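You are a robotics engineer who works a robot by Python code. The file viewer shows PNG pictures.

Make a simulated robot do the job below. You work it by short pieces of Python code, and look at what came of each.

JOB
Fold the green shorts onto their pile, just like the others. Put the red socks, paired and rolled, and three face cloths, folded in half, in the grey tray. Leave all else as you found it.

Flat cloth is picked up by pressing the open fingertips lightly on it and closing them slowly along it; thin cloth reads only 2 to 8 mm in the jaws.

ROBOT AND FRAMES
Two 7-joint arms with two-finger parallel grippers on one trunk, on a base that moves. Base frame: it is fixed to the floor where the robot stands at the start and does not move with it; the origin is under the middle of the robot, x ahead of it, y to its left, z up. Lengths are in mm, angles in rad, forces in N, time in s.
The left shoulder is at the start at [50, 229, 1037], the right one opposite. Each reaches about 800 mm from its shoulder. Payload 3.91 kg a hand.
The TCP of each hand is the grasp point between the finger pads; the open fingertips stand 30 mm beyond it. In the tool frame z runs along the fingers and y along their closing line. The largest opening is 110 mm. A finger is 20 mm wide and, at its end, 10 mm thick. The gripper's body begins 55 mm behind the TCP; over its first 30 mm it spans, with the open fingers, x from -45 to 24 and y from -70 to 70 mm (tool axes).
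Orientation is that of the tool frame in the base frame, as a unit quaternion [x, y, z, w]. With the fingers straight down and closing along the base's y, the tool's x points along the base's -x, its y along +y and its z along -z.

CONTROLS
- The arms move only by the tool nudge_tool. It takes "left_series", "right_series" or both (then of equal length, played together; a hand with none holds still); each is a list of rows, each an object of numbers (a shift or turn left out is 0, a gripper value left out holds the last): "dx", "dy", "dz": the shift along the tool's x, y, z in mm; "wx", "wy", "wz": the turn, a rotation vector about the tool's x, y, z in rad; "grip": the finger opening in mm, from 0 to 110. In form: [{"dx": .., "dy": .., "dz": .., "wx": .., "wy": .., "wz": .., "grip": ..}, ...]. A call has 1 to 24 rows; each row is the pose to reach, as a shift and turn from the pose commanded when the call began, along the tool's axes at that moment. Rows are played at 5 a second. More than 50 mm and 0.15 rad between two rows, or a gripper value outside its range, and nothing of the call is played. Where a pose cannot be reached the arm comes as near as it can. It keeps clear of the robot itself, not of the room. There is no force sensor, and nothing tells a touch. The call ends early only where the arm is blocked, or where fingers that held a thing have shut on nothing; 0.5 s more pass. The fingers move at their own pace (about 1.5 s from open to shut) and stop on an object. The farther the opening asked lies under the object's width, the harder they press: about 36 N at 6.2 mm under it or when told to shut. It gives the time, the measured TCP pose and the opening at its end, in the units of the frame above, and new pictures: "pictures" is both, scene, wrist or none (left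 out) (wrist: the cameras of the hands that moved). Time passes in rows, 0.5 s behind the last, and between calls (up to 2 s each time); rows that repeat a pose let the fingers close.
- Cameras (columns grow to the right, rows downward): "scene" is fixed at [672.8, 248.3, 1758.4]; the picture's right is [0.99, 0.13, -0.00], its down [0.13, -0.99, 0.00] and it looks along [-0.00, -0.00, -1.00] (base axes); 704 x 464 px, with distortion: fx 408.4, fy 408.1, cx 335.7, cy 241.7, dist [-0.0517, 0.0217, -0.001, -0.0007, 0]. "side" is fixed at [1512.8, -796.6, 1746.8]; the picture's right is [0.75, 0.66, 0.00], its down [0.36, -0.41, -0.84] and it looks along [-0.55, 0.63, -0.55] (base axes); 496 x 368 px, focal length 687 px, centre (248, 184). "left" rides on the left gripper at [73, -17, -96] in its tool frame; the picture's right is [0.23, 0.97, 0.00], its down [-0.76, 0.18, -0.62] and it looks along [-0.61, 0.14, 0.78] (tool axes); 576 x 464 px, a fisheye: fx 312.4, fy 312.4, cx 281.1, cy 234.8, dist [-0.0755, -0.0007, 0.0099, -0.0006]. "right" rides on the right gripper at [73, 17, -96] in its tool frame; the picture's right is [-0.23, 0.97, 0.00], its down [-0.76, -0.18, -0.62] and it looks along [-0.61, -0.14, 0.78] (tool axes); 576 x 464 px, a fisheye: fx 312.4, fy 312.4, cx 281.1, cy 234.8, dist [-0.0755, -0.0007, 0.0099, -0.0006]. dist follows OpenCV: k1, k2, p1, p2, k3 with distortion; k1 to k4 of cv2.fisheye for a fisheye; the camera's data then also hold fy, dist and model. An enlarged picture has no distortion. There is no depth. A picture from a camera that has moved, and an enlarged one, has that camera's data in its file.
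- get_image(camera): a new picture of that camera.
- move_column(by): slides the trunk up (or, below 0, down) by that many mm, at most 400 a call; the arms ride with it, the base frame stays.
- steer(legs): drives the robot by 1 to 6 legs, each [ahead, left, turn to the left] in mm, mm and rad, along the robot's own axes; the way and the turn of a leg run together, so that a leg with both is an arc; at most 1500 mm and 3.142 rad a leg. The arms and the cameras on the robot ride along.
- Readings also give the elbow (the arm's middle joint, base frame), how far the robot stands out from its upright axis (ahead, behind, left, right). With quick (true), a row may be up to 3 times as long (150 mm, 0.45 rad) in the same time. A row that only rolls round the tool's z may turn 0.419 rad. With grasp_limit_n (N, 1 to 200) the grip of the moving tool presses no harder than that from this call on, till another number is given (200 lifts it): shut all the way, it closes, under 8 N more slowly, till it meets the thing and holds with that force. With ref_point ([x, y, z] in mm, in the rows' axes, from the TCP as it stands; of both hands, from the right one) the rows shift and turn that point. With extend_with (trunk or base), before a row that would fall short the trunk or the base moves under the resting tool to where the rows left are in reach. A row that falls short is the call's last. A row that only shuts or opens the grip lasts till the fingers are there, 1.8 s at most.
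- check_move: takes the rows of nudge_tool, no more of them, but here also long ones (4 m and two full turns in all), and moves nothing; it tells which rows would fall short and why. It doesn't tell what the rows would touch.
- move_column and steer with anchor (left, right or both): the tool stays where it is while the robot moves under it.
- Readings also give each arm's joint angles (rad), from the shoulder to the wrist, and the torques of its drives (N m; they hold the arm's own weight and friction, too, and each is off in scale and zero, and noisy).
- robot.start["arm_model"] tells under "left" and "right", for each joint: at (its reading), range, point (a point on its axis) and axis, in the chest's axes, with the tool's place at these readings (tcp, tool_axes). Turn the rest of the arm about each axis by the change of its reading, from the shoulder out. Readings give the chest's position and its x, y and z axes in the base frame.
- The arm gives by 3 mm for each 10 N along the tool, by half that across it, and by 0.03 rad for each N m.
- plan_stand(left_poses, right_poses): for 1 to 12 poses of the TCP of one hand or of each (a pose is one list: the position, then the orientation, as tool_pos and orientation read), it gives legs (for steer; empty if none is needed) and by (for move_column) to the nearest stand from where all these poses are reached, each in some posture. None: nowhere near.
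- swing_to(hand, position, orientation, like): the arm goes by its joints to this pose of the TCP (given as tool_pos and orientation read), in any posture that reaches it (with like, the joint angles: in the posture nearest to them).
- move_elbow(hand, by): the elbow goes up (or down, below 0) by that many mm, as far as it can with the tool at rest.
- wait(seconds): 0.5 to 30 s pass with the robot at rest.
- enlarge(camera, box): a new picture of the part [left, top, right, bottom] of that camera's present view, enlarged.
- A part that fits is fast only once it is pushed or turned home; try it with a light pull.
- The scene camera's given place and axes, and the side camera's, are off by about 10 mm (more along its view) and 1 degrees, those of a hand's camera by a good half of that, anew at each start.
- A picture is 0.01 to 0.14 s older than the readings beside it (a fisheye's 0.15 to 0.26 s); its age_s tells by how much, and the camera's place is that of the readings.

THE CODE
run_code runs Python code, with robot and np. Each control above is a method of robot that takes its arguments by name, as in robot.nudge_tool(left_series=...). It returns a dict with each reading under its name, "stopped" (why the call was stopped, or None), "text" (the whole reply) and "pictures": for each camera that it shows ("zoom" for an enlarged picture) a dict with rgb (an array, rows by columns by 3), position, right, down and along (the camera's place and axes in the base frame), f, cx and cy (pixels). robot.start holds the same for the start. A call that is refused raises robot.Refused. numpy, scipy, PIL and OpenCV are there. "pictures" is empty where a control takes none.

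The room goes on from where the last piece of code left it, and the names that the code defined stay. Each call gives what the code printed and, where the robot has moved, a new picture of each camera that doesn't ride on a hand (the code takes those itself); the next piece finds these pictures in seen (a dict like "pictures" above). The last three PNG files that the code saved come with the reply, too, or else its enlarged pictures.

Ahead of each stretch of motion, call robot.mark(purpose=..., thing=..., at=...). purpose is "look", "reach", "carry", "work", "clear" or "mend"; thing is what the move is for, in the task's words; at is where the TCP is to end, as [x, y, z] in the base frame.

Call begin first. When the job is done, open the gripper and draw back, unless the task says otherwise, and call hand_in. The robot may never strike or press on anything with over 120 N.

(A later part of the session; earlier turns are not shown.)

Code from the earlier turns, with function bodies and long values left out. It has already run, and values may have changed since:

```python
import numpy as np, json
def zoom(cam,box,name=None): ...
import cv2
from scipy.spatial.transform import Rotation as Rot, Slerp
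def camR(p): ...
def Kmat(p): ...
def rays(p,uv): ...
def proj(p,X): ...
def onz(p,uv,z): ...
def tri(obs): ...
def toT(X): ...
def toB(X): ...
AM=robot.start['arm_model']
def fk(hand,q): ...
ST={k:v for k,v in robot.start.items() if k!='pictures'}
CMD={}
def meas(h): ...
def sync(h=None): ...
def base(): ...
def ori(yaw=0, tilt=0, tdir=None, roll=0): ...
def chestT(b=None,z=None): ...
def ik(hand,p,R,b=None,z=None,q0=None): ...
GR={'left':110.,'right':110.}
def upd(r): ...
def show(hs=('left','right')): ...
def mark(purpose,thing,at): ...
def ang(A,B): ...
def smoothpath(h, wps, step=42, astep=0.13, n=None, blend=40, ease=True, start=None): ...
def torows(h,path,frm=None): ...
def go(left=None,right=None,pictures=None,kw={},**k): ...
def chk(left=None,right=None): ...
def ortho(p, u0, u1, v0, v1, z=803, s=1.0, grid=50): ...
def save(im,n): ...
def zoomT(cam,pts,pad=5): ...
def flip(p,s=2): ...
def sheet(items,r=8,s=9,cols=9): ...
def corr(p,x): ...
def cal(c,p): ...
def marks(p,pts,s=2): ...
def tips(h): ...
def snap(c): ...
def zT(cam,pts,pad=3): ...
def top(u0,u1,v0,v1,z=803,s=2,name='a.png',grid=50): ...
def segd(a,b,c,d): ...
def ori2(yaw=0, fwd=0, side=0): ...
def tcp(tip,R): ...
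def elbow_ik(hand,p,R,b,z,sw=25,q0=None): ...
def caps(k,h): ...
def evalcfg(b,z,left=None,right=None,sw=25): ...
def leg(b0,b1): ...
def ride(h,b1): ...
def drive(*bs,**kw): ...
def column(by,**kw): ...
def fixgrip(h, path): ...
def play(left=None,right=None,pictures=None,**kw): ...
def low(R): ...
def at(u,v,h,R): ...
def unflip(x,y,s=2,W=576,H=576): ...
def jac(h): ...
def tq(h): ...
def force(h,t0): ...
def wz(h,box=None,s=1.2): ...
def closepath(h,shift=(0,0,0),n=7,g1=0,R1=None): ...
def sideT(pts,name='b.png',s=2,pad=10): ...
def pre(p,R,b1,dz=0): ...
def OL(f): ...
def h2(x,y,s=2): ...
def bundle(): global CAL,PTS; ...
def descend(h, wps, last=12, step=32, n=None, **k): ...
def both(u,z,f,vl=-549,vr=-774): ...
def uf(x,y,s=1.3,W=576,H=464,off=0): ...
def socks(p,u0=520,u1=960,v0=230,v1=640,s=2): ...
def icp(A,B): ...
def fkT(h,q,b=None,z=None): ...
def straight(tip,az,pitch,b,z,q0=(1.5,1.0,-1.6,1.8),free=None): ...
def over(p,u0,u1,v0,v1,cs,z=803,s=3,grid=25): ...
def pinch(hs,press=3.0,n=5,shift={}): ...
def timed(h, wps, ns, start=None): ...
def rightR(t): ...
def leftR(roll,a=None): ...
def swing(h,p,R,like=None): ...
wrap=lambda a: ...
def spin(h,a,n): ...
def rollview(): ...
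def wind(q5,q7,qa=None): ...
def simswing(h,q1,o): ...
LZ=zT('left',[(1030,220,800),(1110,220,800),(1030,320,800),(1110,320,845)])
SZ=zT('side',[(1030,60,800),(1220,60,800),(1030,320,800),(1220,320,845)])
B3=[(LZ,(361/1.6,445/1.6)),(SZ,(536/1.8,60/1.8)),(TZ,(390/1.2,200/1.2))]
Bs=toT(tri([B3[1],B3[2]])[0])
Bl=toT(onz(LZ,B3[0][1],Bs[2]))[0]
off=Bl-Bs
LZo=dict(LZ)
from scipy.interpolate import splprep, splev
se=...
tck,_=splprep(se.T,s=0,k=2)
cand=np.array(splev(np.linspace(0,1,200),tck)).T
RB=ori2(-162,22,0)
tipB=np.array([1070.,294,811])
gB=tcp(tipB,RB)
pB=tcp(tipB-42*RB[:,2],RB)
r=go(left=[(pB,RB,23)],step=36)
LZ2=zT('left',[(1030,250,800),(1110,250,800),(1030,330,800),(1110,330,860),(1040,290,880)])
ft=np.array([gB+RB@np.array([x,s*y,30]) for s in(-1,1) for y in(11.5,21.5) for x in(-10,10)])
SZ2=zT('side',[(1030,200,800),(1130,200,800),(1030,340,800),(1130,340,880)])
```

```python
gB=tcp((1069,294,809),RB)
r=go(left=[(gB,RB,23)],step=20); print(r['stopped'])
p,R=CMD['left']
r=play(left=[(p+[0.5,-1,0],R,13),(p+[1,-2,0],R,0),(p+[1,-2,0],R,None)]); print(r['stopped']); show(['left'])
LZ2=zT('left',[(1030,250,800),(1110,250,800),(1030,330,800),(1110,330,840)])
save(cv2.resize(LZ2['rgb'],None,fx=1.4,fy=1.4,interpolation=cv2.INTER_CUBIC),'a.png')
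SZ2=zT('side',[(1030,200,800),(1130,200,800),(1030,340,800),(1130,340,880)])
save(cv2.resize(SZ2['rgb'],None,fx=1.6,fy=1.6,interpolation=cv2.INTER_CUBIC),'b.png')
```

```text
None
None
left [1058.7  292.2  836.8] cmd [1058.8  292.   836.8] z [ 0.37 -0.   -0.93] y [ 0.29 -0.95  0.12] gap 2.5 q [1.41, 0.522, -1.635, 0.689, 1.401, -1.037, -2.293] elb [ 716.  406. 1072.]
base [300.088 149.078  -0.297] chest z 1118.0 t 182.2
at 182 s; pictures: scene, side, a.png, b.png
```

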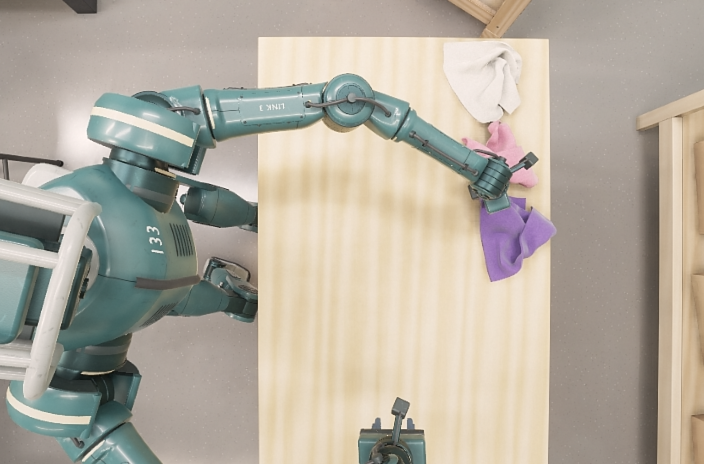

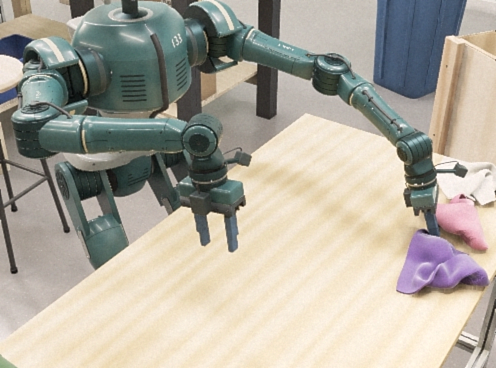

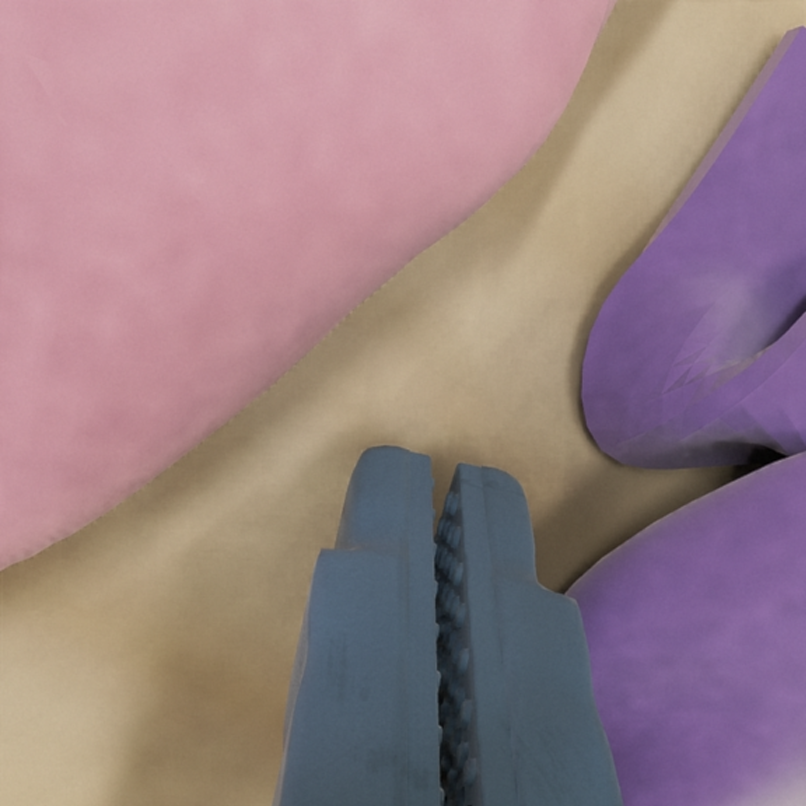

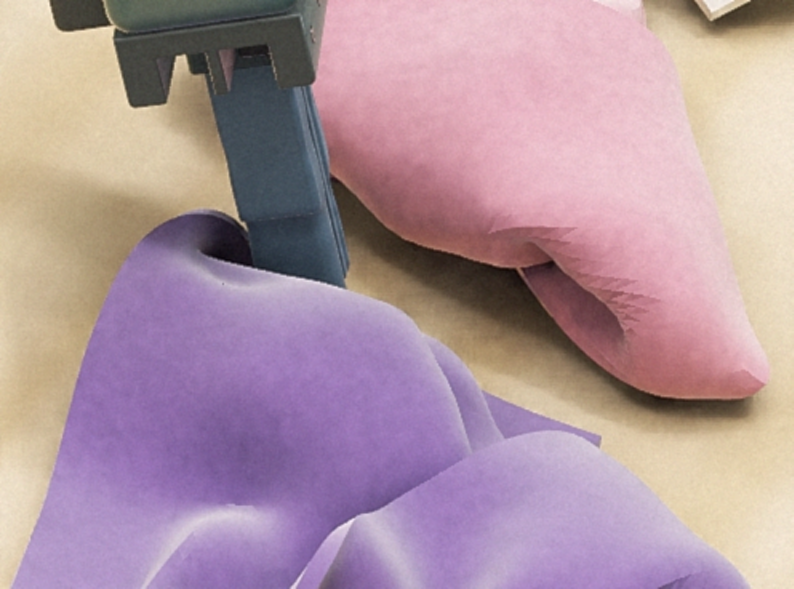

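```python
pl=snap('left'); save(cv2.resize(pl['rgb'],None,fx=1.7,fy=1.7,interpolation=cv2.INTER_CUBIC),'a.png')
p,R=meas('left')
LZ3=zT('left',[p+R@np.array([x,y,z]) for x in(-25,10) for y in(-15,15) for z in(-10,32)])
im=cv2.resize(LZ3['rgb'],None,fx=1.5,fy=1.5,interpolation=cv2.INTER_CUBIC); save((255*(im/255.)**.6).astype(np.uint8),'b.png')
SZ2=zT('side',[(1030,260,800),(1090,260,800),(1030,310,800),(1090,310,850)])
im=cv2.resize(SZ2['rgb'],None,fx=1.6,fy=1.6,interpolation=cv2.INTER_CUBIC); save((255*(im/255.)**.7).astype(np.uint8),'c.png')
print(ST['left_finger_gap'])
```

```text
2.5
at 182 s; pictures: a.png, b.png, c.png
```

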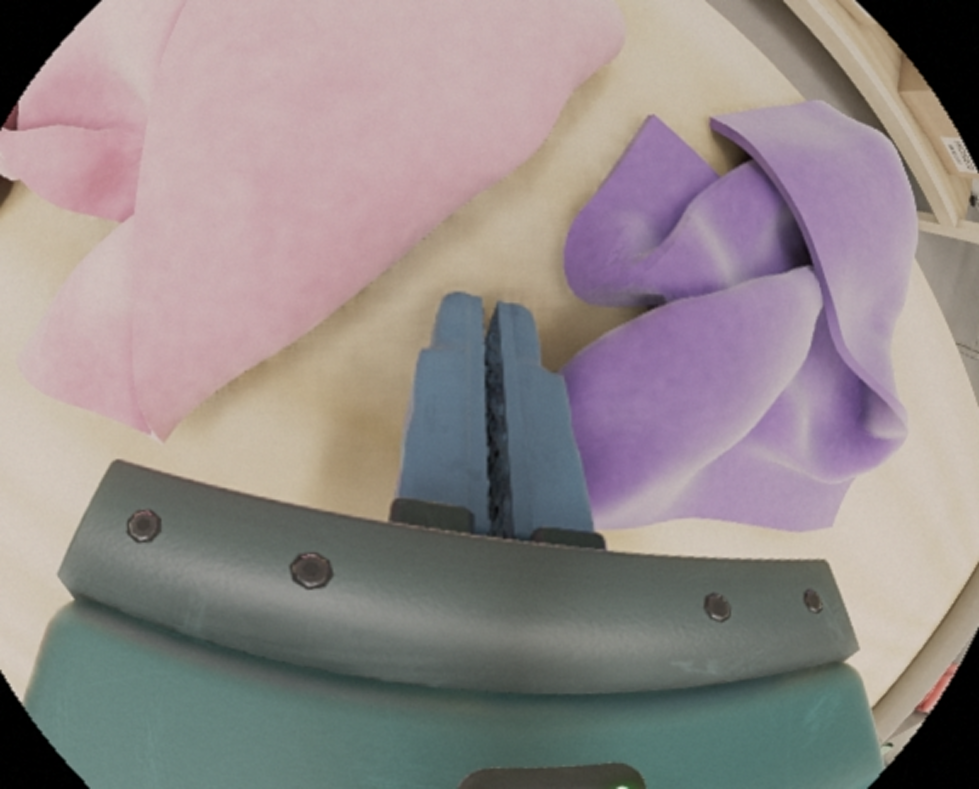

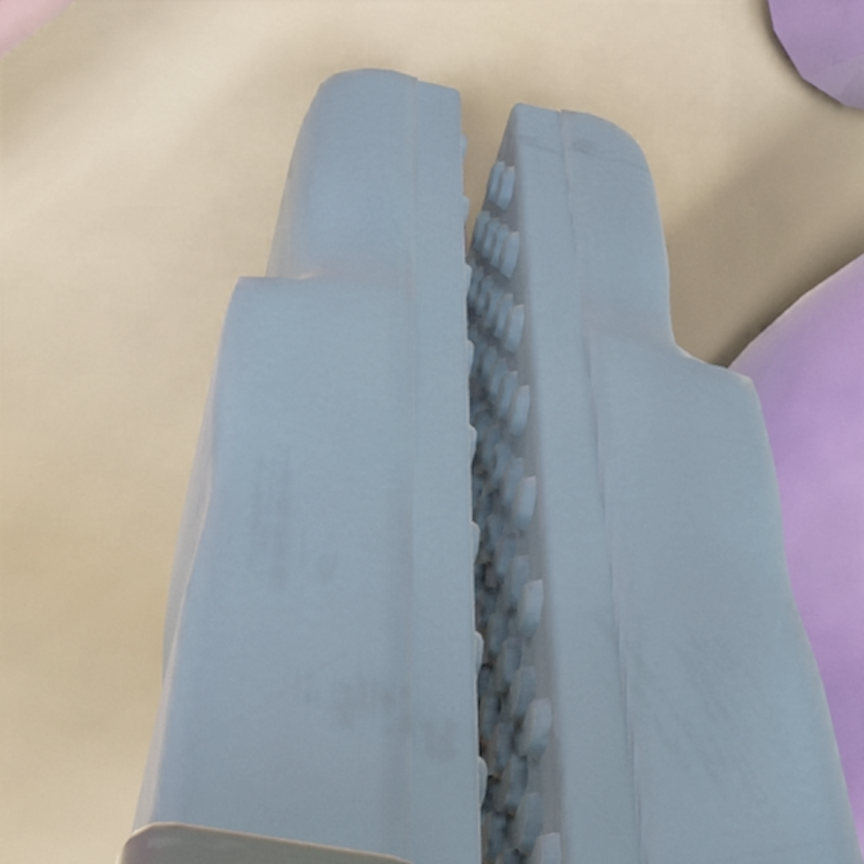

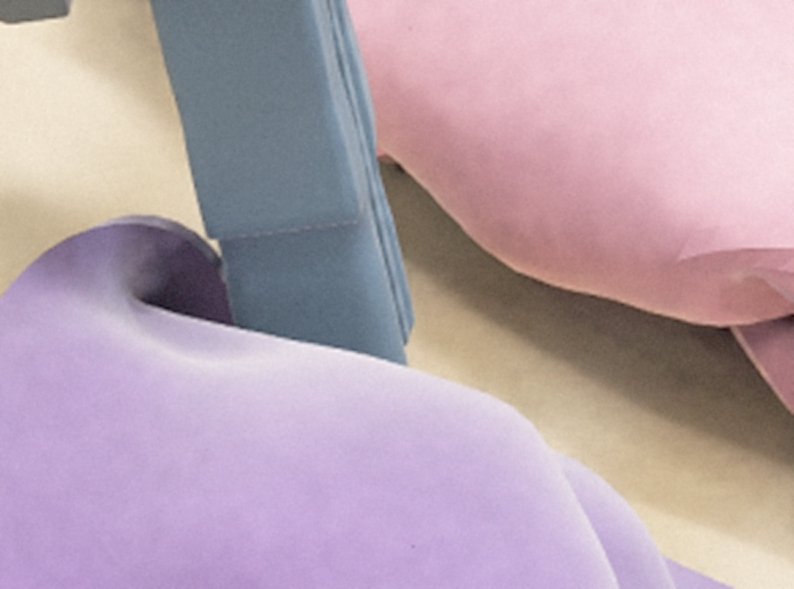

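```python
R1=ori2(-140,28,0); R2=ori2(-110,42,0); R3=ori2(-90,55,0)
WL=[(tcp((1030,262,880),R1),R1),(tcp((940,195,1030),R2),R2),(tcp((850,130,1165),R3),R3)]
def aim(az,el,roll=0):
    # fingers point to azimuth az (deg from +u towards +v), el below the horizontal; roll 0: camera on top, closing horizontal
    a,e=np.radians([az,el]); z=np.array([np.cos(a)*np.cos(e),np.sin(a)*np.cos(e),-np.sin(e)]); x=np.array([np.cos(a)*np.sin(e),np.sin(a)*np.sin(e),np.cos(e)])
    return np.c_[x,np.cross(z,x),z]@Rot.from_euler('z',np.radians(roll)).as_matrix()
RR=aim(65,25); WR=[(tcp((800,-110,945),RR),RR,60)]
print(ang(CMD['right'][1],RR))
for w in WL: evalcfg(base(),1118,left=w,right=WR[0])
r=chk(left=WL); r=chk(right=WR)
```

```text
1.2504686570154955
[300.088 149.078  -0.297] 1118 l: L522 e0 body273 q[ 1.8  0.7 -2.1  1.2  1.5 -0.9 -1.5] r: L488 e0 body284 q[ 1.8  0.8 -2.2  1.4  0.   0.8 -1.7] arms 342
[300.088 149.078  -0.297] 1118 l: L417 e0 body245 q[ 2.2  0.7 -2.1  1.8  1.2 -1.2 -0.5] r: L488 e0 body284 q[ 1.8  0.8 -2.2  1.4  0.   0.8 -1.7] arms 317
[300.088 149.078  -0.297] 1118 l: L381 e0 body165 q[ 2.3  0.5 -1.8  1.9  1.2 -1.5  0.1] r: L488 e0 body284 q[ 1.8  0.8 -2.2  1.4  0.   0.8 -1.7] arms 282
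every row is in reach
every row is in reach
at 182 s; pictures: scene, side
```

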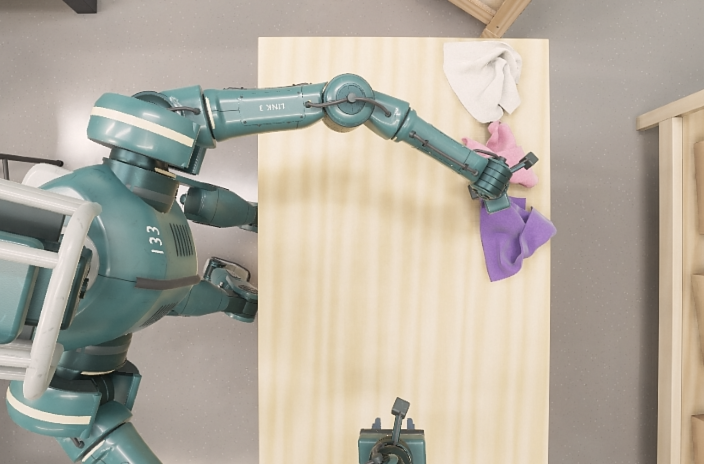

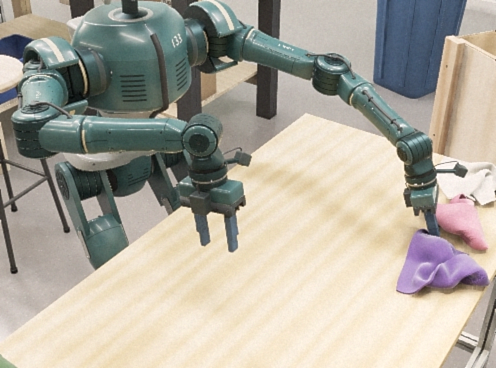

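```python
mark('work','purple face cloth',WL[-1][0])
r=go(left=WL,right=WR,step=34); print(r['stopped']); show()
def look3(pts,names=('a.png','b.png','c.png'),h='right'):
    S=zT('side',pts); save(cv2.resize(S['rgb'],None,fx=1.8,fy=1.8,interpolation=cv2.INTER_CUBIC),names[0])
    T=zT('scene',pts); save(cv2.resize(T['rgb'],None,fx=1.2,fy=1.2,interpolation=cv2.INTER_CUBIC),names[1])
    H=snap(h); save(cv2.resize(H['rgb'],None,fx=1.7,fy=1.7,interpolation=cv2.INTER_CUBIC),names[2])
    return S,T,H
S1,T1,H1=look3([(u,v,z) for u in(760,940) for v in(20,240) for z in(800,1170)])
```

```text
None
left [ 825.2  131.2 1182.6] cmd [ 825.4  130.  1182.2] z [ 0.82  0.   -0.57] y [0.57 0.01 0.82] gap 1.8 q [1.983, 0.562, -1.456, 1.923, 1.04, -1.794, -0.061] elb [ 695.  424. 1229.]
right [ 788.5 -134.7  957.5] cmd [ 788.5 -134.6  957.7] z [ 0.38  0.82 -0.42] y [ 0.91 -0.42 -0.  ] gap 60.2 q [1.138, 0.805, -1.152, 1.417, -0.874, 0.986, -1.192] elb [ 421. -346. 1030.]
base [300.088 149.078  -0.297] chest z 1118.2 t 185.7
at 187 s; pictures: scene, side, a.png, b.png, c.png
```

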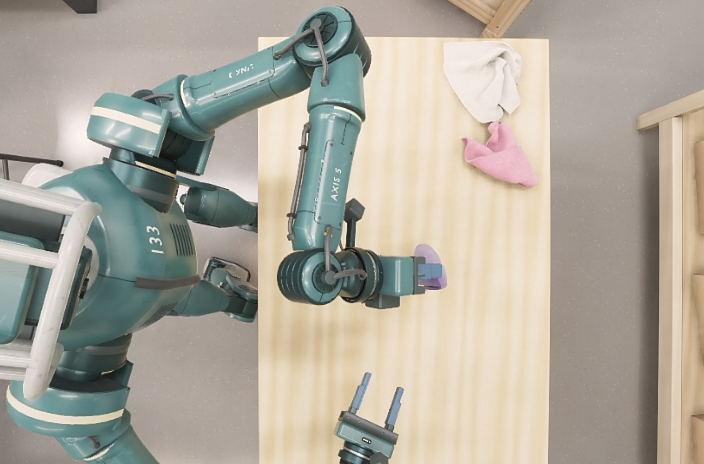

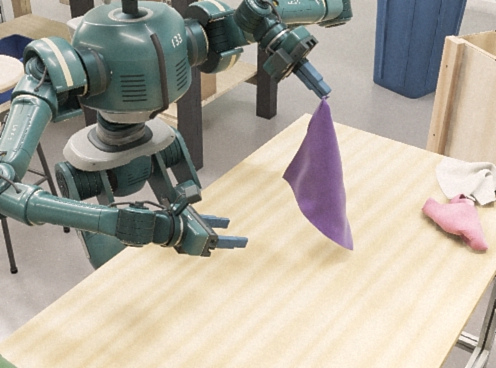

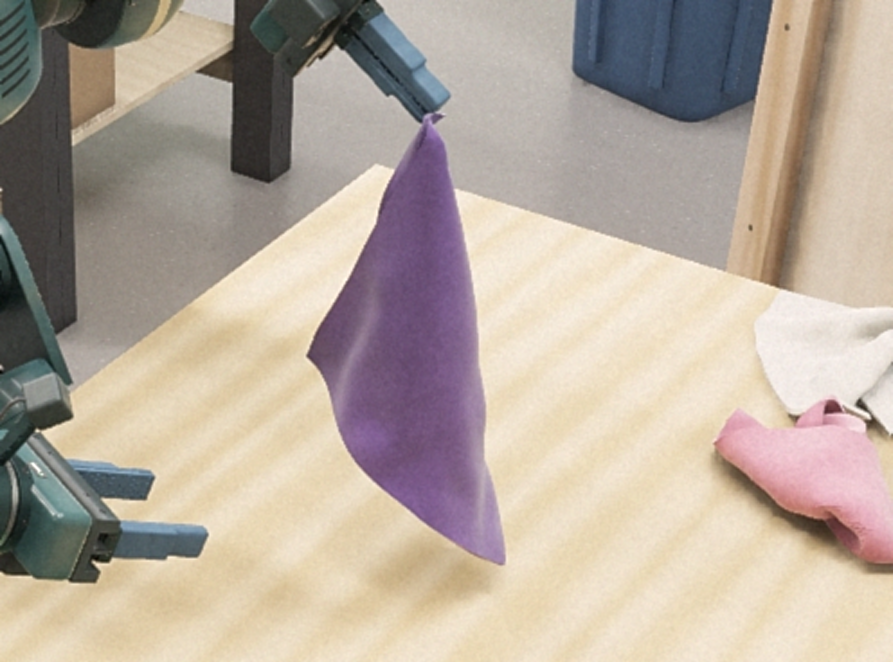

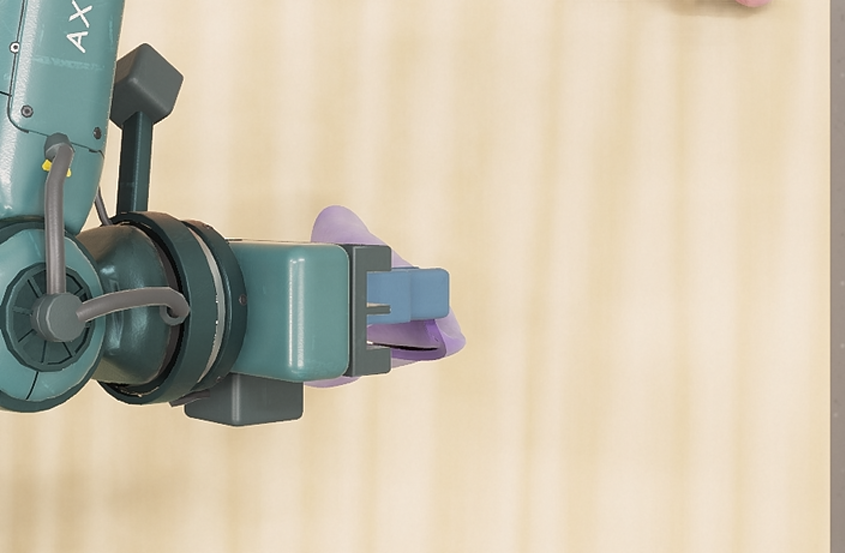

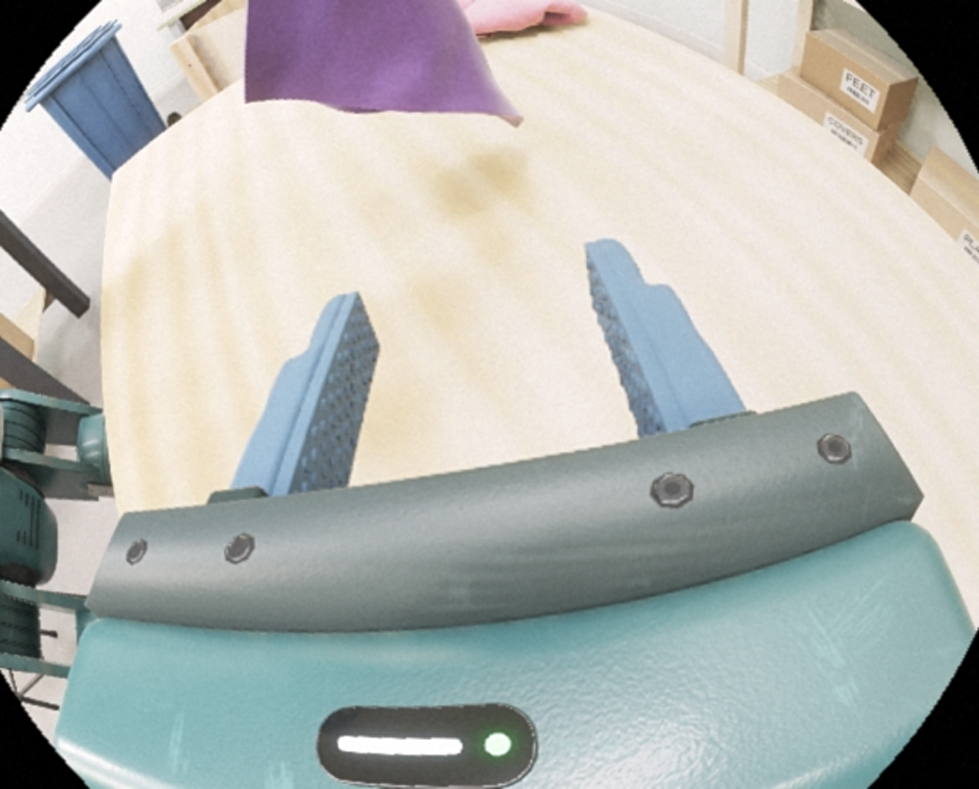

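```python
X,e=tri([(S1,(307/1.8,356/1.8)),(H1,(246/1.7,102/1.7))]); A=toT(X); print('A',A,e)
X,e=tri([(S1,(504/1.8,565/1.8)),(H1,(518/1.7,126/1.7))]); D=toT(X); print('D',D,e)
tl=meas('left')[0]+30*meas('left')[1][:,2]; print(tl,np.linalg.norm(A-tl),np.linalg.norm(D-tl),np.linalg.norm(A-D))
Z=zT('side',[tl+[x,y,z] for x in(-30,30) for y in(-30,30) for z in(-40,30)]); save(cv2.resize(Z['rgb'],None,fx=1.6,fy=1.6,interpolation=cv2.INTER_CUBIC),'a.png')
HL=snap('left'); save(cv2.resize(HL['rgb'],None,fx=1.7,fy=1.7,interpolation=cv2.INTER_CUBIC),'b.png')
HZ=cal('right',robot.enlarge(camera='right',box=[120,0,330,100])['pictures']['zoom']); save(cv2.resize(HZ['rgb'],None,fx=1.5,fy=1.5,interpolation=cv2.INTER_CUBIC),'c.png')
```

```text
A [771.996 101.962 946.953] [0.4, 0.4]
D [941.365 112.076 818.637] [0.2, 0.2]
[ 849.726  131.21  1165.363] 233.66730948196061 359.14214888852064 212.7284053609253
at 190 s; pictures: a.png, b.png, c.png
```

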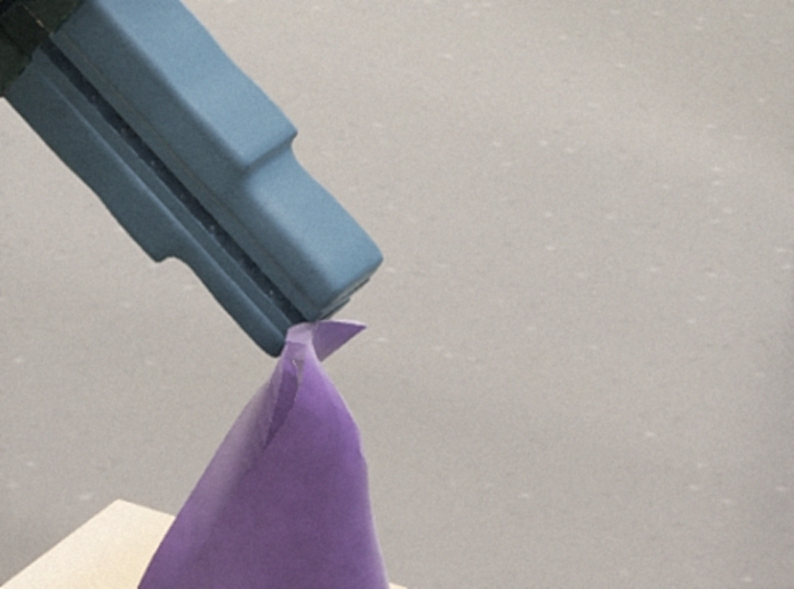

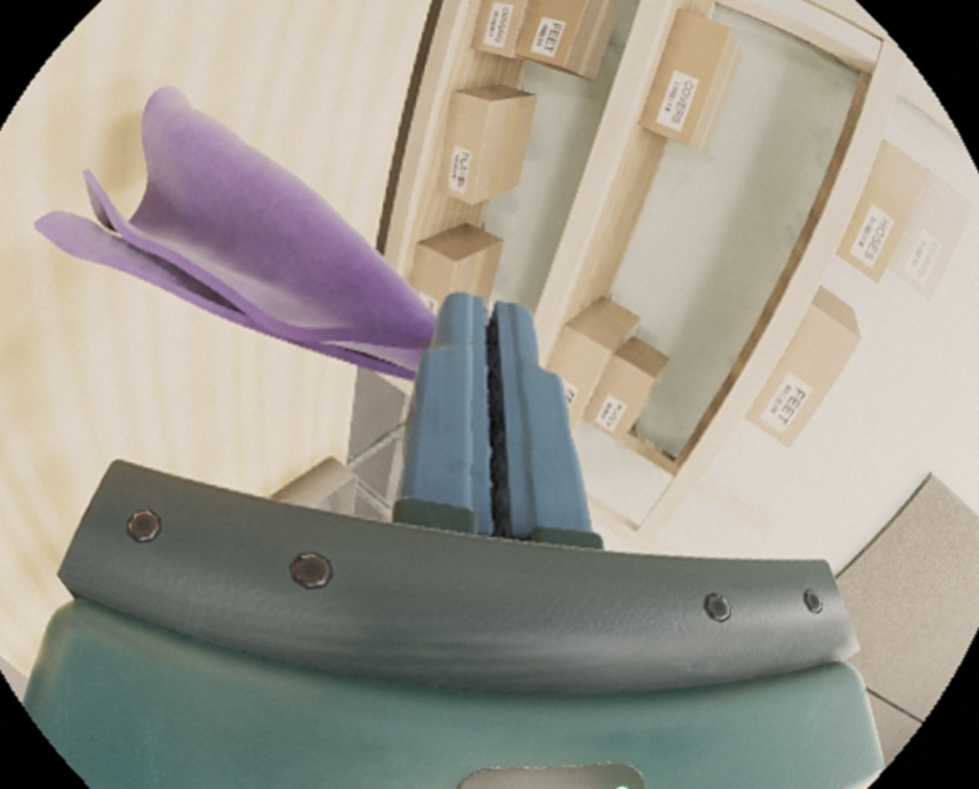

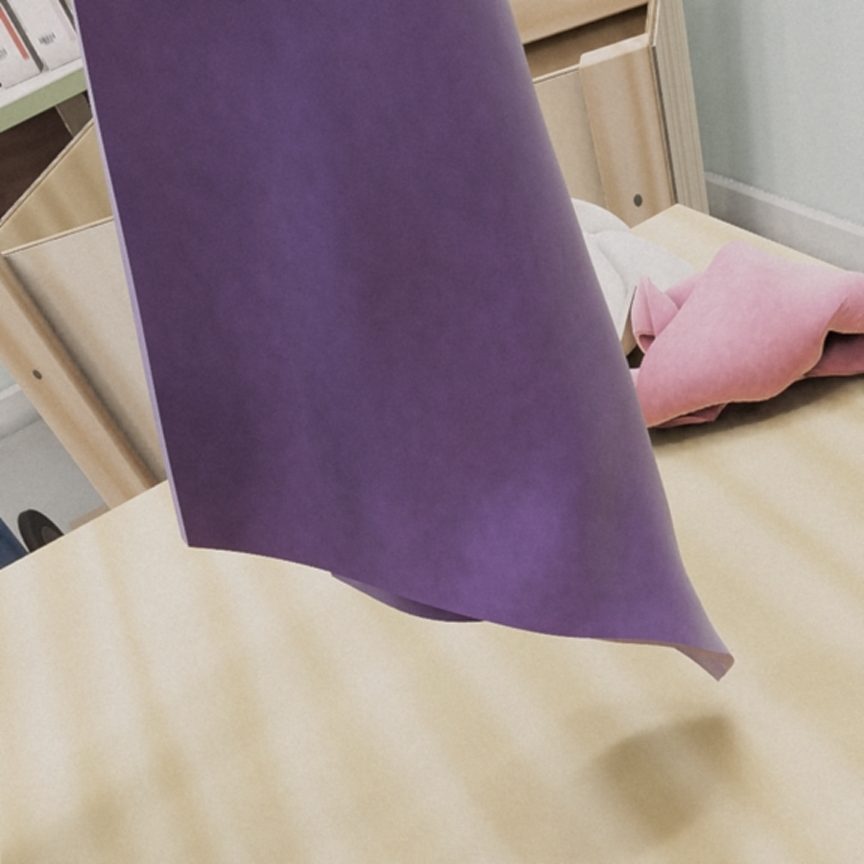

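```python
ims=[]
for i in range(6):
    r=robot.get_image(camera='side'); p=r['pictures']['side']; ims.append(p['rgb'][70:280,240:400]); print(r['text'][:100])
save(cv2.resize(np.hstack(ims),None,fx=1.5,fy=1.5,interpolation=cv2.INTER_CUBIC),'a.png')
```

```text
taken
taken
taken
taken
taken
taken
at 193 s; pictures: a.png
```

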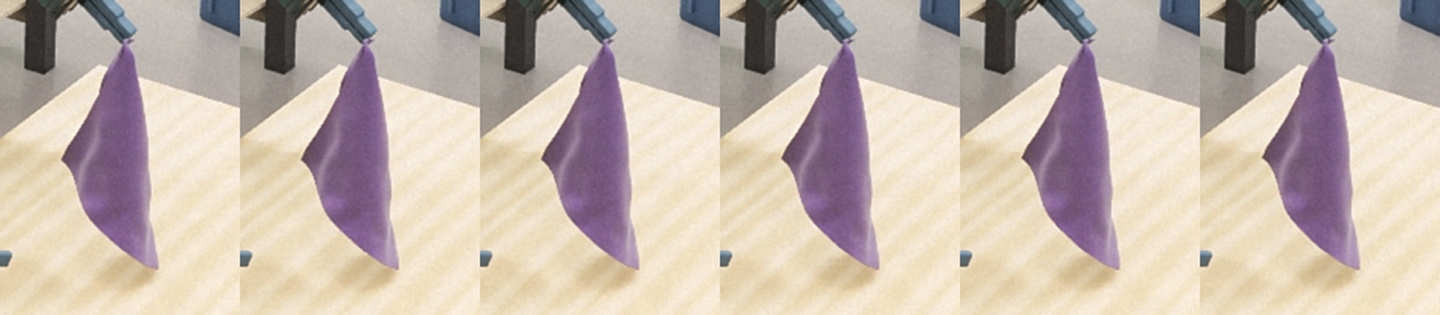

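```python
HLz=zT('left',[(760,80,930),(760,190,930),(900,80,830),(900,190,830),(790,100,1040)]); save(cv2.resize(HLz['rgb'],None,fx=1.6,fy=1.6,interpolation=cv2.INTER_CUBIC),'a.png')
S1=zT('side',[(u,v,z) for u in(750,900) for v in(70,180) for z in(870,1020)]); save(cv2.resize(S1['rgb'],None,fx=1.8,fy=1.8,interpolation=cv2.INTER_CUBIC),'b.png')
HZ=zT('right',[(u,v,z) for u in(750,850) for v in(90,150) for z in(900,980)]); save(cv2.resize(HZ['rgb'],None,fx=1.5,fy=1.5,interpolation=cv2.INTER_CUBIC),'c.png')
```

```text
at 193 s; pictures: a.png, b.png, c.png
```

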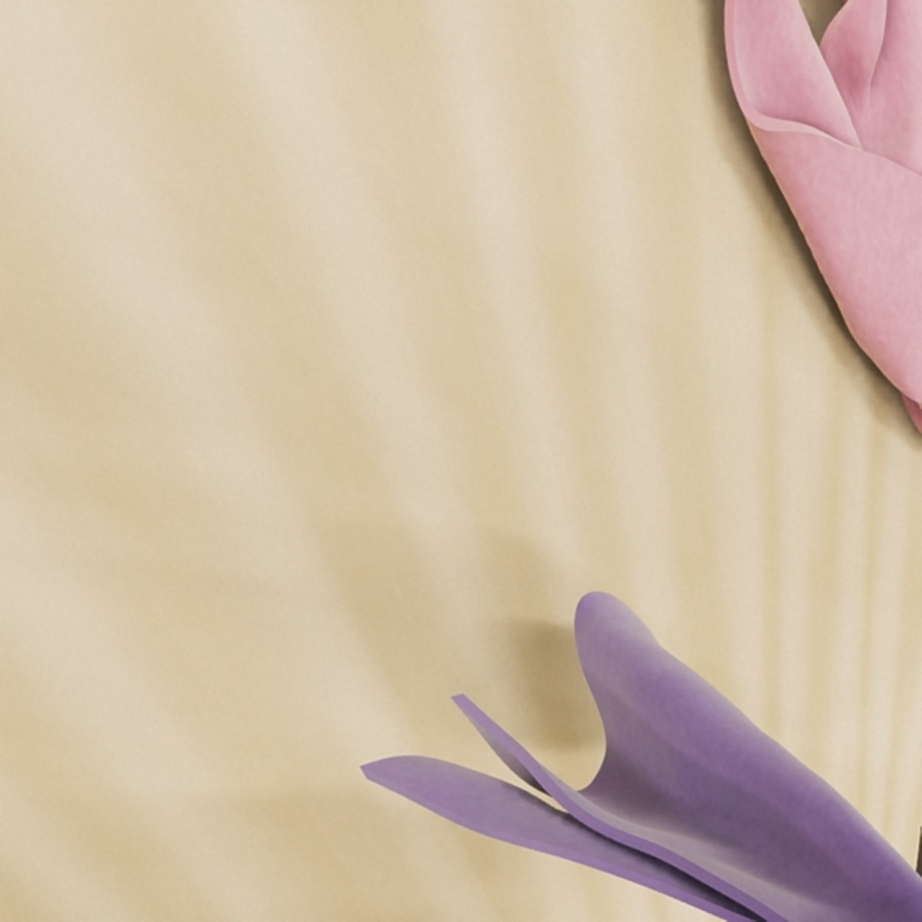

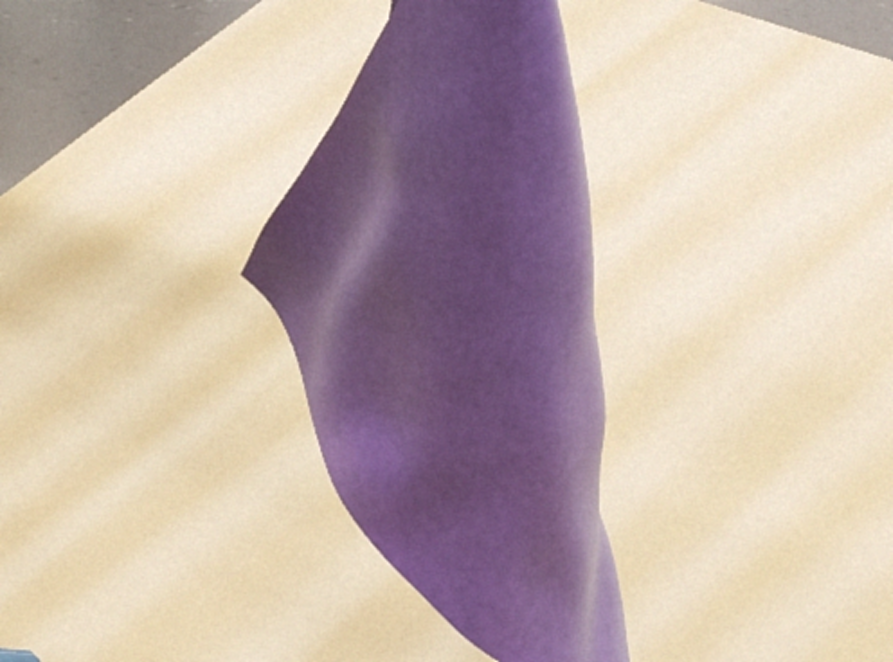

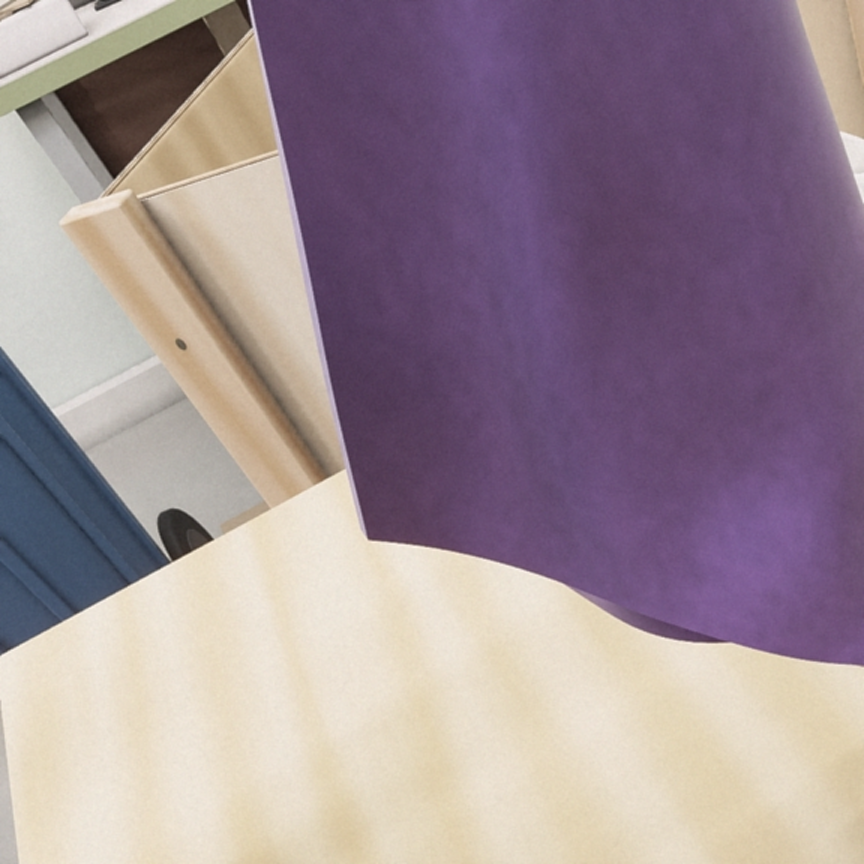

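```python
oS=(S1,(241/1.8,274/1.8)); oR=(HZ,(367/1.5,540/1.5)); oL=(HLz,(360/1.6,768/1.6))
for o in([oS,oR],[oS,oL],[oR,oL]):
    X,e=tri(o); print(toT(X).round(1),e)
A=toT(tri([oS,oR])[0])
for z in(930,945): print('C',z,toT(onz(HLz,(456/1.6,696/1.6),z)).round(0))
def match(p1,uvs,p2,curve,k=2,thr=1.5):
    tck,_=splprep(np.array(curve,float).T,s=0,k=min(k,len(curve)-1)); cand=np.array(splev(np.linspace(0,1,120),tck)).T; out=[]
    for uv in uvs:
        res=[tri([(p1,uv),(p2,c)]) for c in cand]; i=int(np.argmin([r[1][0] for r in res])); out.append(toT(res[i][0])); print(np.round(uv),out[-1].round(0),res[i][1])
    return np.array(out)
print('lower edge'); m=match(HZ,np.array([(420,544),(480,556),(560,580),(660,620)])/1.5,S1,np.array([(241,274),(265,295),(290,335),(305,385),(320,445),(345,510),(400,572),(460,632)])/1.8)
print('upper edge'); m=match(HZ,np.array([(352,480),(335,400),(312,300),(290,200),(268,100)])/1.5,S1,np.array([(241,274),(262,228),(295,178),(330,128),(360,70),(392,10)])/1.8)
for az,el in[(15,15),(30,15),(45,15),(30,30)]:
    R=aim(az,el); g=tcp(A+22*R[:,2],R); print(az,el,end=' '); evalcfg(base(),1118,left=CMD['left'],right=(g,R))
```

```text
[762.7 114.2 947.3] [0.8, 0.8]
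[764.8 114.  948.8] [1.9, 1.9]
[764.9 114.2 946.7] [1.7, 1.7]
C 930 [[801. 134. 930.]]
C 945 [[798. 137. 945.]]
lower edge
[280. 363.] [773. 116. 941.] [0.2, 0.2]
[320. 371.] [784. 111. 934.] [0.1, 0.1]
[373. 387.] [798.  99. 927.] [0.1, 0.1]
[440. 413.] [814.  83. 916.] [0.2, 0.2]
upper edge
[235. 320.] [768. 108. 959.] [0.1, 0.1]
[223. 267.] [775. 103. 973.] [0.1, 0.1]
[208. 200.] [782. 101. 988.] [0.1, 0.1]
[193. 133.] [ 788.  102. 1000.] [0.1, 0.1]
[179.  67.] [ 794.  104. 1011.] [0.0, 0.0]
15 15 Traceback (most recent call last):
  File "code97", line 14, in <module>
    R=aim(az,el); g=tcp(A+22*R[:,2],R); print(az,el,end=' '); evalcfg(base(),1118,left=CMD['left'],right=(g,R))
                                                              ~~~~~~~^^^^^^^^^^^^^^^^^^^^^^^^^^^^^^^^^^^^^^^^^^
  File "code16", line 27, in evalcfg
    K={h:elbow_ik(h,np.array(x[0],float),x[1],b,z,sw) for h,x in(('left',left),('right',right)) if x is not None}; s=''
         ~~~~~~~~^^^^^^^^^^^^^^^^^^^^^^^^^^^^^^^^^^^^
  File "code16", line 13, in elbow_ik
    o=np.cross(Z,n)*sg; o/=np.linalg.norm(o); up=np.cross(n,o)*sg
      ~~~~~~~~^^^^^
ValueError: At least one array has zero dimension
at 193 s; pictures: none, as the robot has not moved
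```

```python
import types
def gnames(code):
    import dis
    s={i.argval for i in dis.get_instructions(code) if i.opname=='LOAD_GLOBAL'}
    for c in code.co_consts:
        if isinstance(c,types.CodeType): s|=gnames(c)
    return s
used={}
for k,f in list(globals().items()):
    if isinstance(f,types.FunctionType) and f.__globals__ is globals():
        for n in gnames(f.__code__):
            if n in globals() and not callable(globals()[n]) and not isinstance(globals()[n],types.ModuleType): used.setdefault(n,[]).append(k)
print(used)
Z=np.array([0,0,1.])
for az,el in[(-10,15),(15,15),(30,15),(45,15),(15,35)]:
    Rx=aim(az,el); g=tcp(A+22*Rx[:,2],Rx); print(az,el,end=' '); evalcfg(base(),1118,left=CMD['left'],right=(g,Rx))
```

```text
{'robot': ['zoom', 'mark', 'chk', 'snap', 'drive', 'column', '_play', 'swing', 'spin'], 'RT': ['toT', 'toB', 'meas', 'chestT', 'swing'], 'AM': ['fk', 'ik', 'elbow_ik'], 'ST': ['meas', 'base', 'chestT', 'ik', 'upd', 'show', 'tips', 'elbow_ik', '_play', 'jac', 'tq', 'swing', 'simswing'], 'CMD': ['sync', 'show', 'smoothpath', 'torows', '_play', 'closepath', 'pinch', 'timed', 'swing', 'spin'], 'TH': ['base'], 'GR': ['smoothpath', 'play', 'fixgrip', '_play', 'closepath', 'timed'], 'PIC': ['snap', 'zoomT', '_play'], 'D0': ['zoomT'], 'S0': ['zoomT'], 'obs': ['bundle'], 'FT': ['bundle'], 'CAMOF': ['bundle'], 'PTS': ['bundle'], 'ZPR': ['bundle'], 'V_': ['bundle'], 'CAL': ['cal'], 'Z': ['elbow_ik', 'leftR'], 'ZT': ['at'], 'UP': ['rightR'], 'HH': ['rightR'], 'AX': ['rightR', 'leftR'], 'QA': ['wind']}
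-10 15 [300.088 149.078  -0.297] 1118 l: L381 e0 body165 q[ 2.3  0.5 -1.8  1.9  1.2 -1.5  0.1] r: L393 e0 body31 q[ 1.7 -0.2 -2.1  1.9  0.4 -1.7 -1. ] arms 92
15 15 [300.088 149.078  -0.297] 1118 l: L381 e0 body165 q[ 2.3  0.5 -1.8  1.9  1.2 -1.5  0.1] r: L353 e0 body47 q[ 1.7  0.1 -2.1  2.   0.  -1.3 -1.1] arms 97
30 15 [300.088 149.078  -0.297] 1118 l: L381 e0 body165 q[ 2.3  0.5 -1.8  1.9  1.2 -1.5  0.1] r: L353 e0 body81 q[ 1.7  0.3 -2.1  2.  -0.2 -0.9 -1.1] arms 101
45 15 [300.088 149.078  -0.297] 1118 l: L381 e0 body165 q[ 2.3  0.5 -1.8  1.9  1.2 -1.5  0.1] r: L372 e0 body125 q[ 1.7  0.4 -2.1  2.  -0.5 -0.5 -0.9] arms 106
15 35 [300.088 149.078  -0.297] 1118 l: L381 e0 body165 q[ 2.3  0.5 -1.8  1.9  1.2 -1.5  0.1] r: L365 e0 body71 q[ 1.8  0.1 -2.   2.  -2.6  1.   1.8] arms 67
at 193 s; pictures: none, as the robot has not moved
```

```python
RA=aim(18,22); dA=RA[:,2]
pA=tcp(A-22*dA+[0,-3,8],RA)
Rm=aim(42,24)
W=[(tcp((745,10,955),Rm),Rm,52),(pA,RA,46)]
r=chk(right=W+[(tcp(A+24*dA+[0,-5,8],RA),RA)])
if 'every row is in reach' in r['text']:
    mark('reach','purple face cloth',tcp(A+24*dA+[0,-5,8],RA))
    r=go(right=W,step=36); print(r['stopped']); show()
    p,Rx=meas('right')
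    HZ=zT('right',[p+Rx@np.array([x,y,z]) for x in(-30,30) for y in(-45,45) for z in(20,90)]); save(cv2.resize(HZ['rgb'],None,fx=1.5,fy=1.5,interpolation=cv2.INTER_CUBIC),'c.png')
    S1=zT('side',[(u,v,z) for u in(700,860) for v in(70,160) for z in(890,1020)]); save(cv2.resize(S1['rgb'],None,fx=1.8,fy=1.8,interpolation=cv2.INTER_CUBIC),'b.png')
```

```text
every row is in reach
None
left [ 825.4  131.2 1182.2] cmd [ 825.4  130.  1182.2] z [ 0.82 -0.   -0.58] y [0.58 0.   0.82] gap 1.8 q [1.983, 0.562, -1.456, 1.922, 1.042, -1.794, -0.063] elb [ 695.  424. 1229.]
right [719.7  60.6 972.2] cmd [716.9  96.3 974.8] z [ 0.83  0.41 -0.38] y [ 0.44 -0.9   0.  ] gap 52.2 q [0.84, 0.497, -1.131, 2.253, -2.866, 1.084, 0.792] elb [ 447. -272.  936.]
base [300.088 149.078  -0.297] chest z 1117.6 t 195.2
at 195 s; pictures: scene, side, c.png, b.png
```

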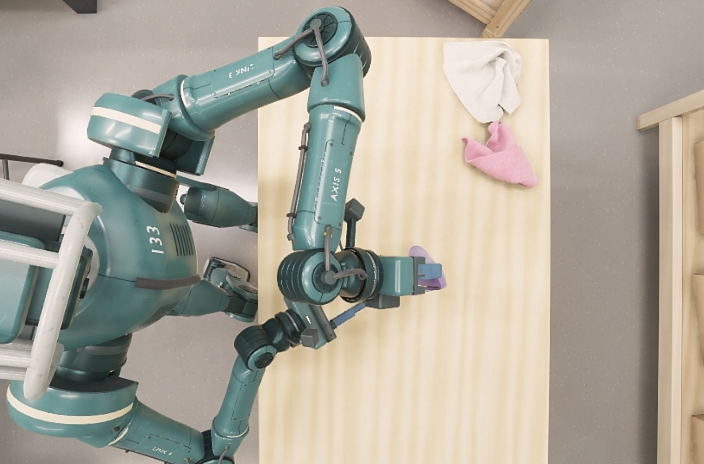

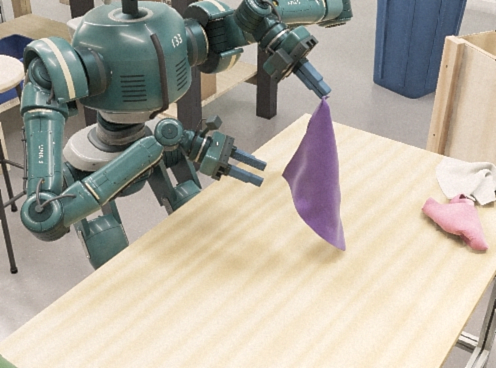

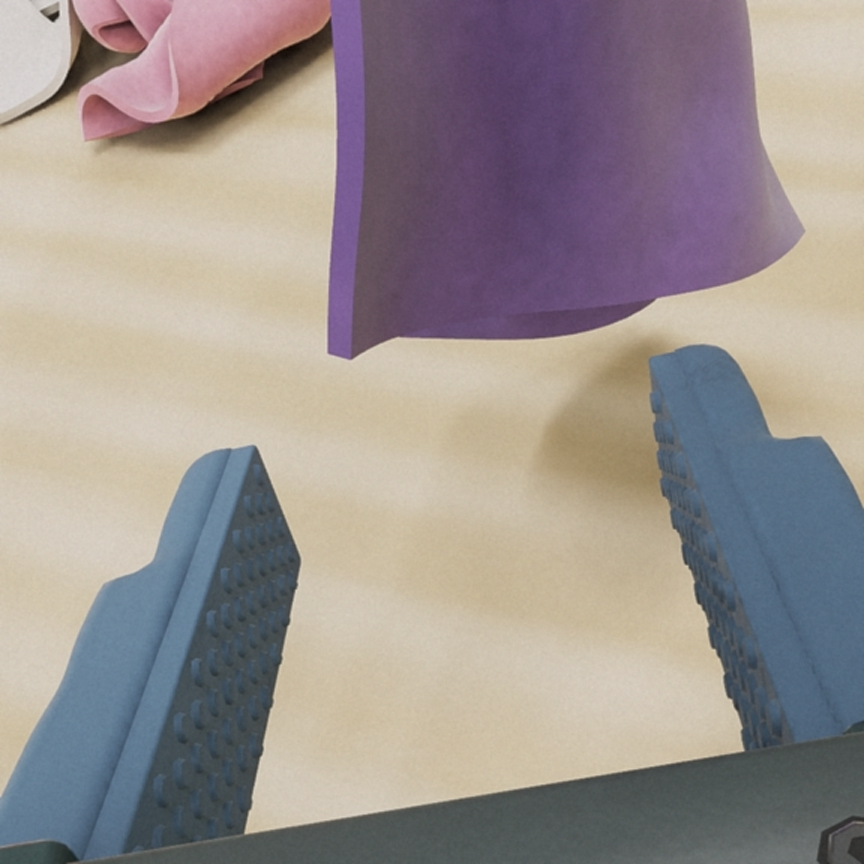

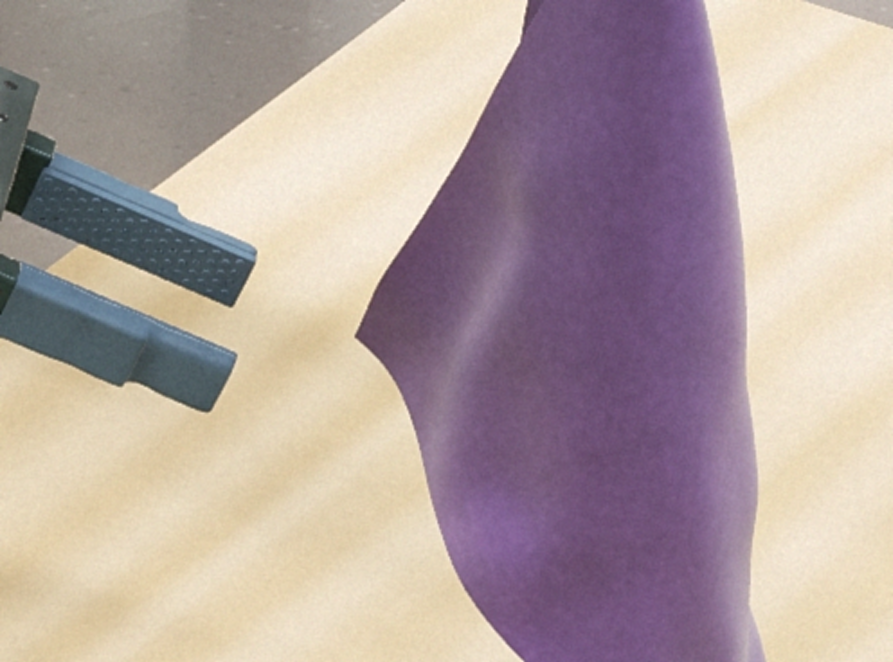

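```python
print(r['text'][:1500])
print([ (j['range']) for j in AM['right']['joints']] if 'joints' in AM['right'] else AM['right'].keys())
X,e=tri([(S1,(356/1.8,336/1.8)),(HZ,(350/1.5,359/1.5))]); print(toT(X),e)
```

```text
t: 195.2
left_tool_pos: [804.0, 228.1, 1182.2]
left_orientation: [0.588, 0.665, 0.343, 0.306]
left_finger_gap: 1.8
left_joint angles: [1.983, 0.562, -1.456, 1.922, 1.042, -1.794, -0.063]
left_joint torques: [11.14, 0.27, 5.08, -2.64, -1.16, 0.12, 0.04]
left_elbow: [640.0, 503.9, 1228.9]
right_tool_pos: [707.4, 145.5, 972.2]
right_orientation: [0.797, 0.237, 0.533, -0.157]
right_finger_gap: 52.2
right_joint angles: [0.84, 0.497, -1.131, 2.253, -2.866, 1.084, 0.792]
right_joint torques: [11.42, 1.88, 5.51, 2.86, -0.38, -0.65, -0.01]
right_elbow: [476.1, -216.7, 936.1]
right hand out of reach, approached as far as the arm can: row 8 (row 8: joint 5 at its end (1 is at the shoulder); short by 22.0 mm and 0.087 rad)
right joints allow a turn about the tool's z of: [2.793, -3.84]
trunk travel left (down, up): [-338.0, 165.0]
robot x, y, heading: [280.3, 183.6, -0.178]
stands out: [540.0, 300.0, 440.0, 430.0]
chest position: [279.2, 184.6, 1117.6]
chest axes: [[0.9845, -0.1752, -0.0001], [0.1752, 0.9845, -0.0001], [0.0001, 0.0001, 1.0]]
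dict_keys(['at', 'range', 'point', 'axis', 'slides', 'tcp', 'tool_axes'])
[768.11  104.956 951.124] [0.8, 0.8]
at 195 s; pictures: none, as the robot has not moved
```

```python
sync('right'); GR['right']=52
A=toT(X); print(AM['right']['range'])
def ok(**k):
    a={h+'_series':torows(h,[(np.array(w[0],float),w[1],None) for w in x]) for h,x in k.items()}
    return robot.check_move(**a)['text']
print(ok(right=[CMD['right']]))
for az,el in[(26,22),(26,30),(32,30),(32,22),(26,36),(20,36)]:
    Rx=aim(az,el); d=Rx[:,2]
    print(az,el,ok(right=[(tcp(A-8*d+[0,-3,8],Rx),Rx),(tcp(A+24*d+[0,-5,8],Rx),Rx)])[:200])
```

```text
[[-1.15192, 2.96706], [-0.40143, 2.56563], [-2.56563, 2.56563], [0.03491, 2.51327], [-2.86234, 2.86234], [-2.00713, 2.00713], [-3.00197, 3.00197]]
every row is in reach
26 22 right hand would fall short: row 1, 2 (row 1: joint 5 at its end (1 is at the shoulder); short by 22.0 mm and 0.017 rad; another posture of the arm reaches the last pose; with extend_with the robot lo
26 30 every row is in reach
32 30 every row is in reach
32 22 every row is in reach
26 36 every row is in reach
20 36 every row is in reach
at 195 s; pictures: scene, side
```

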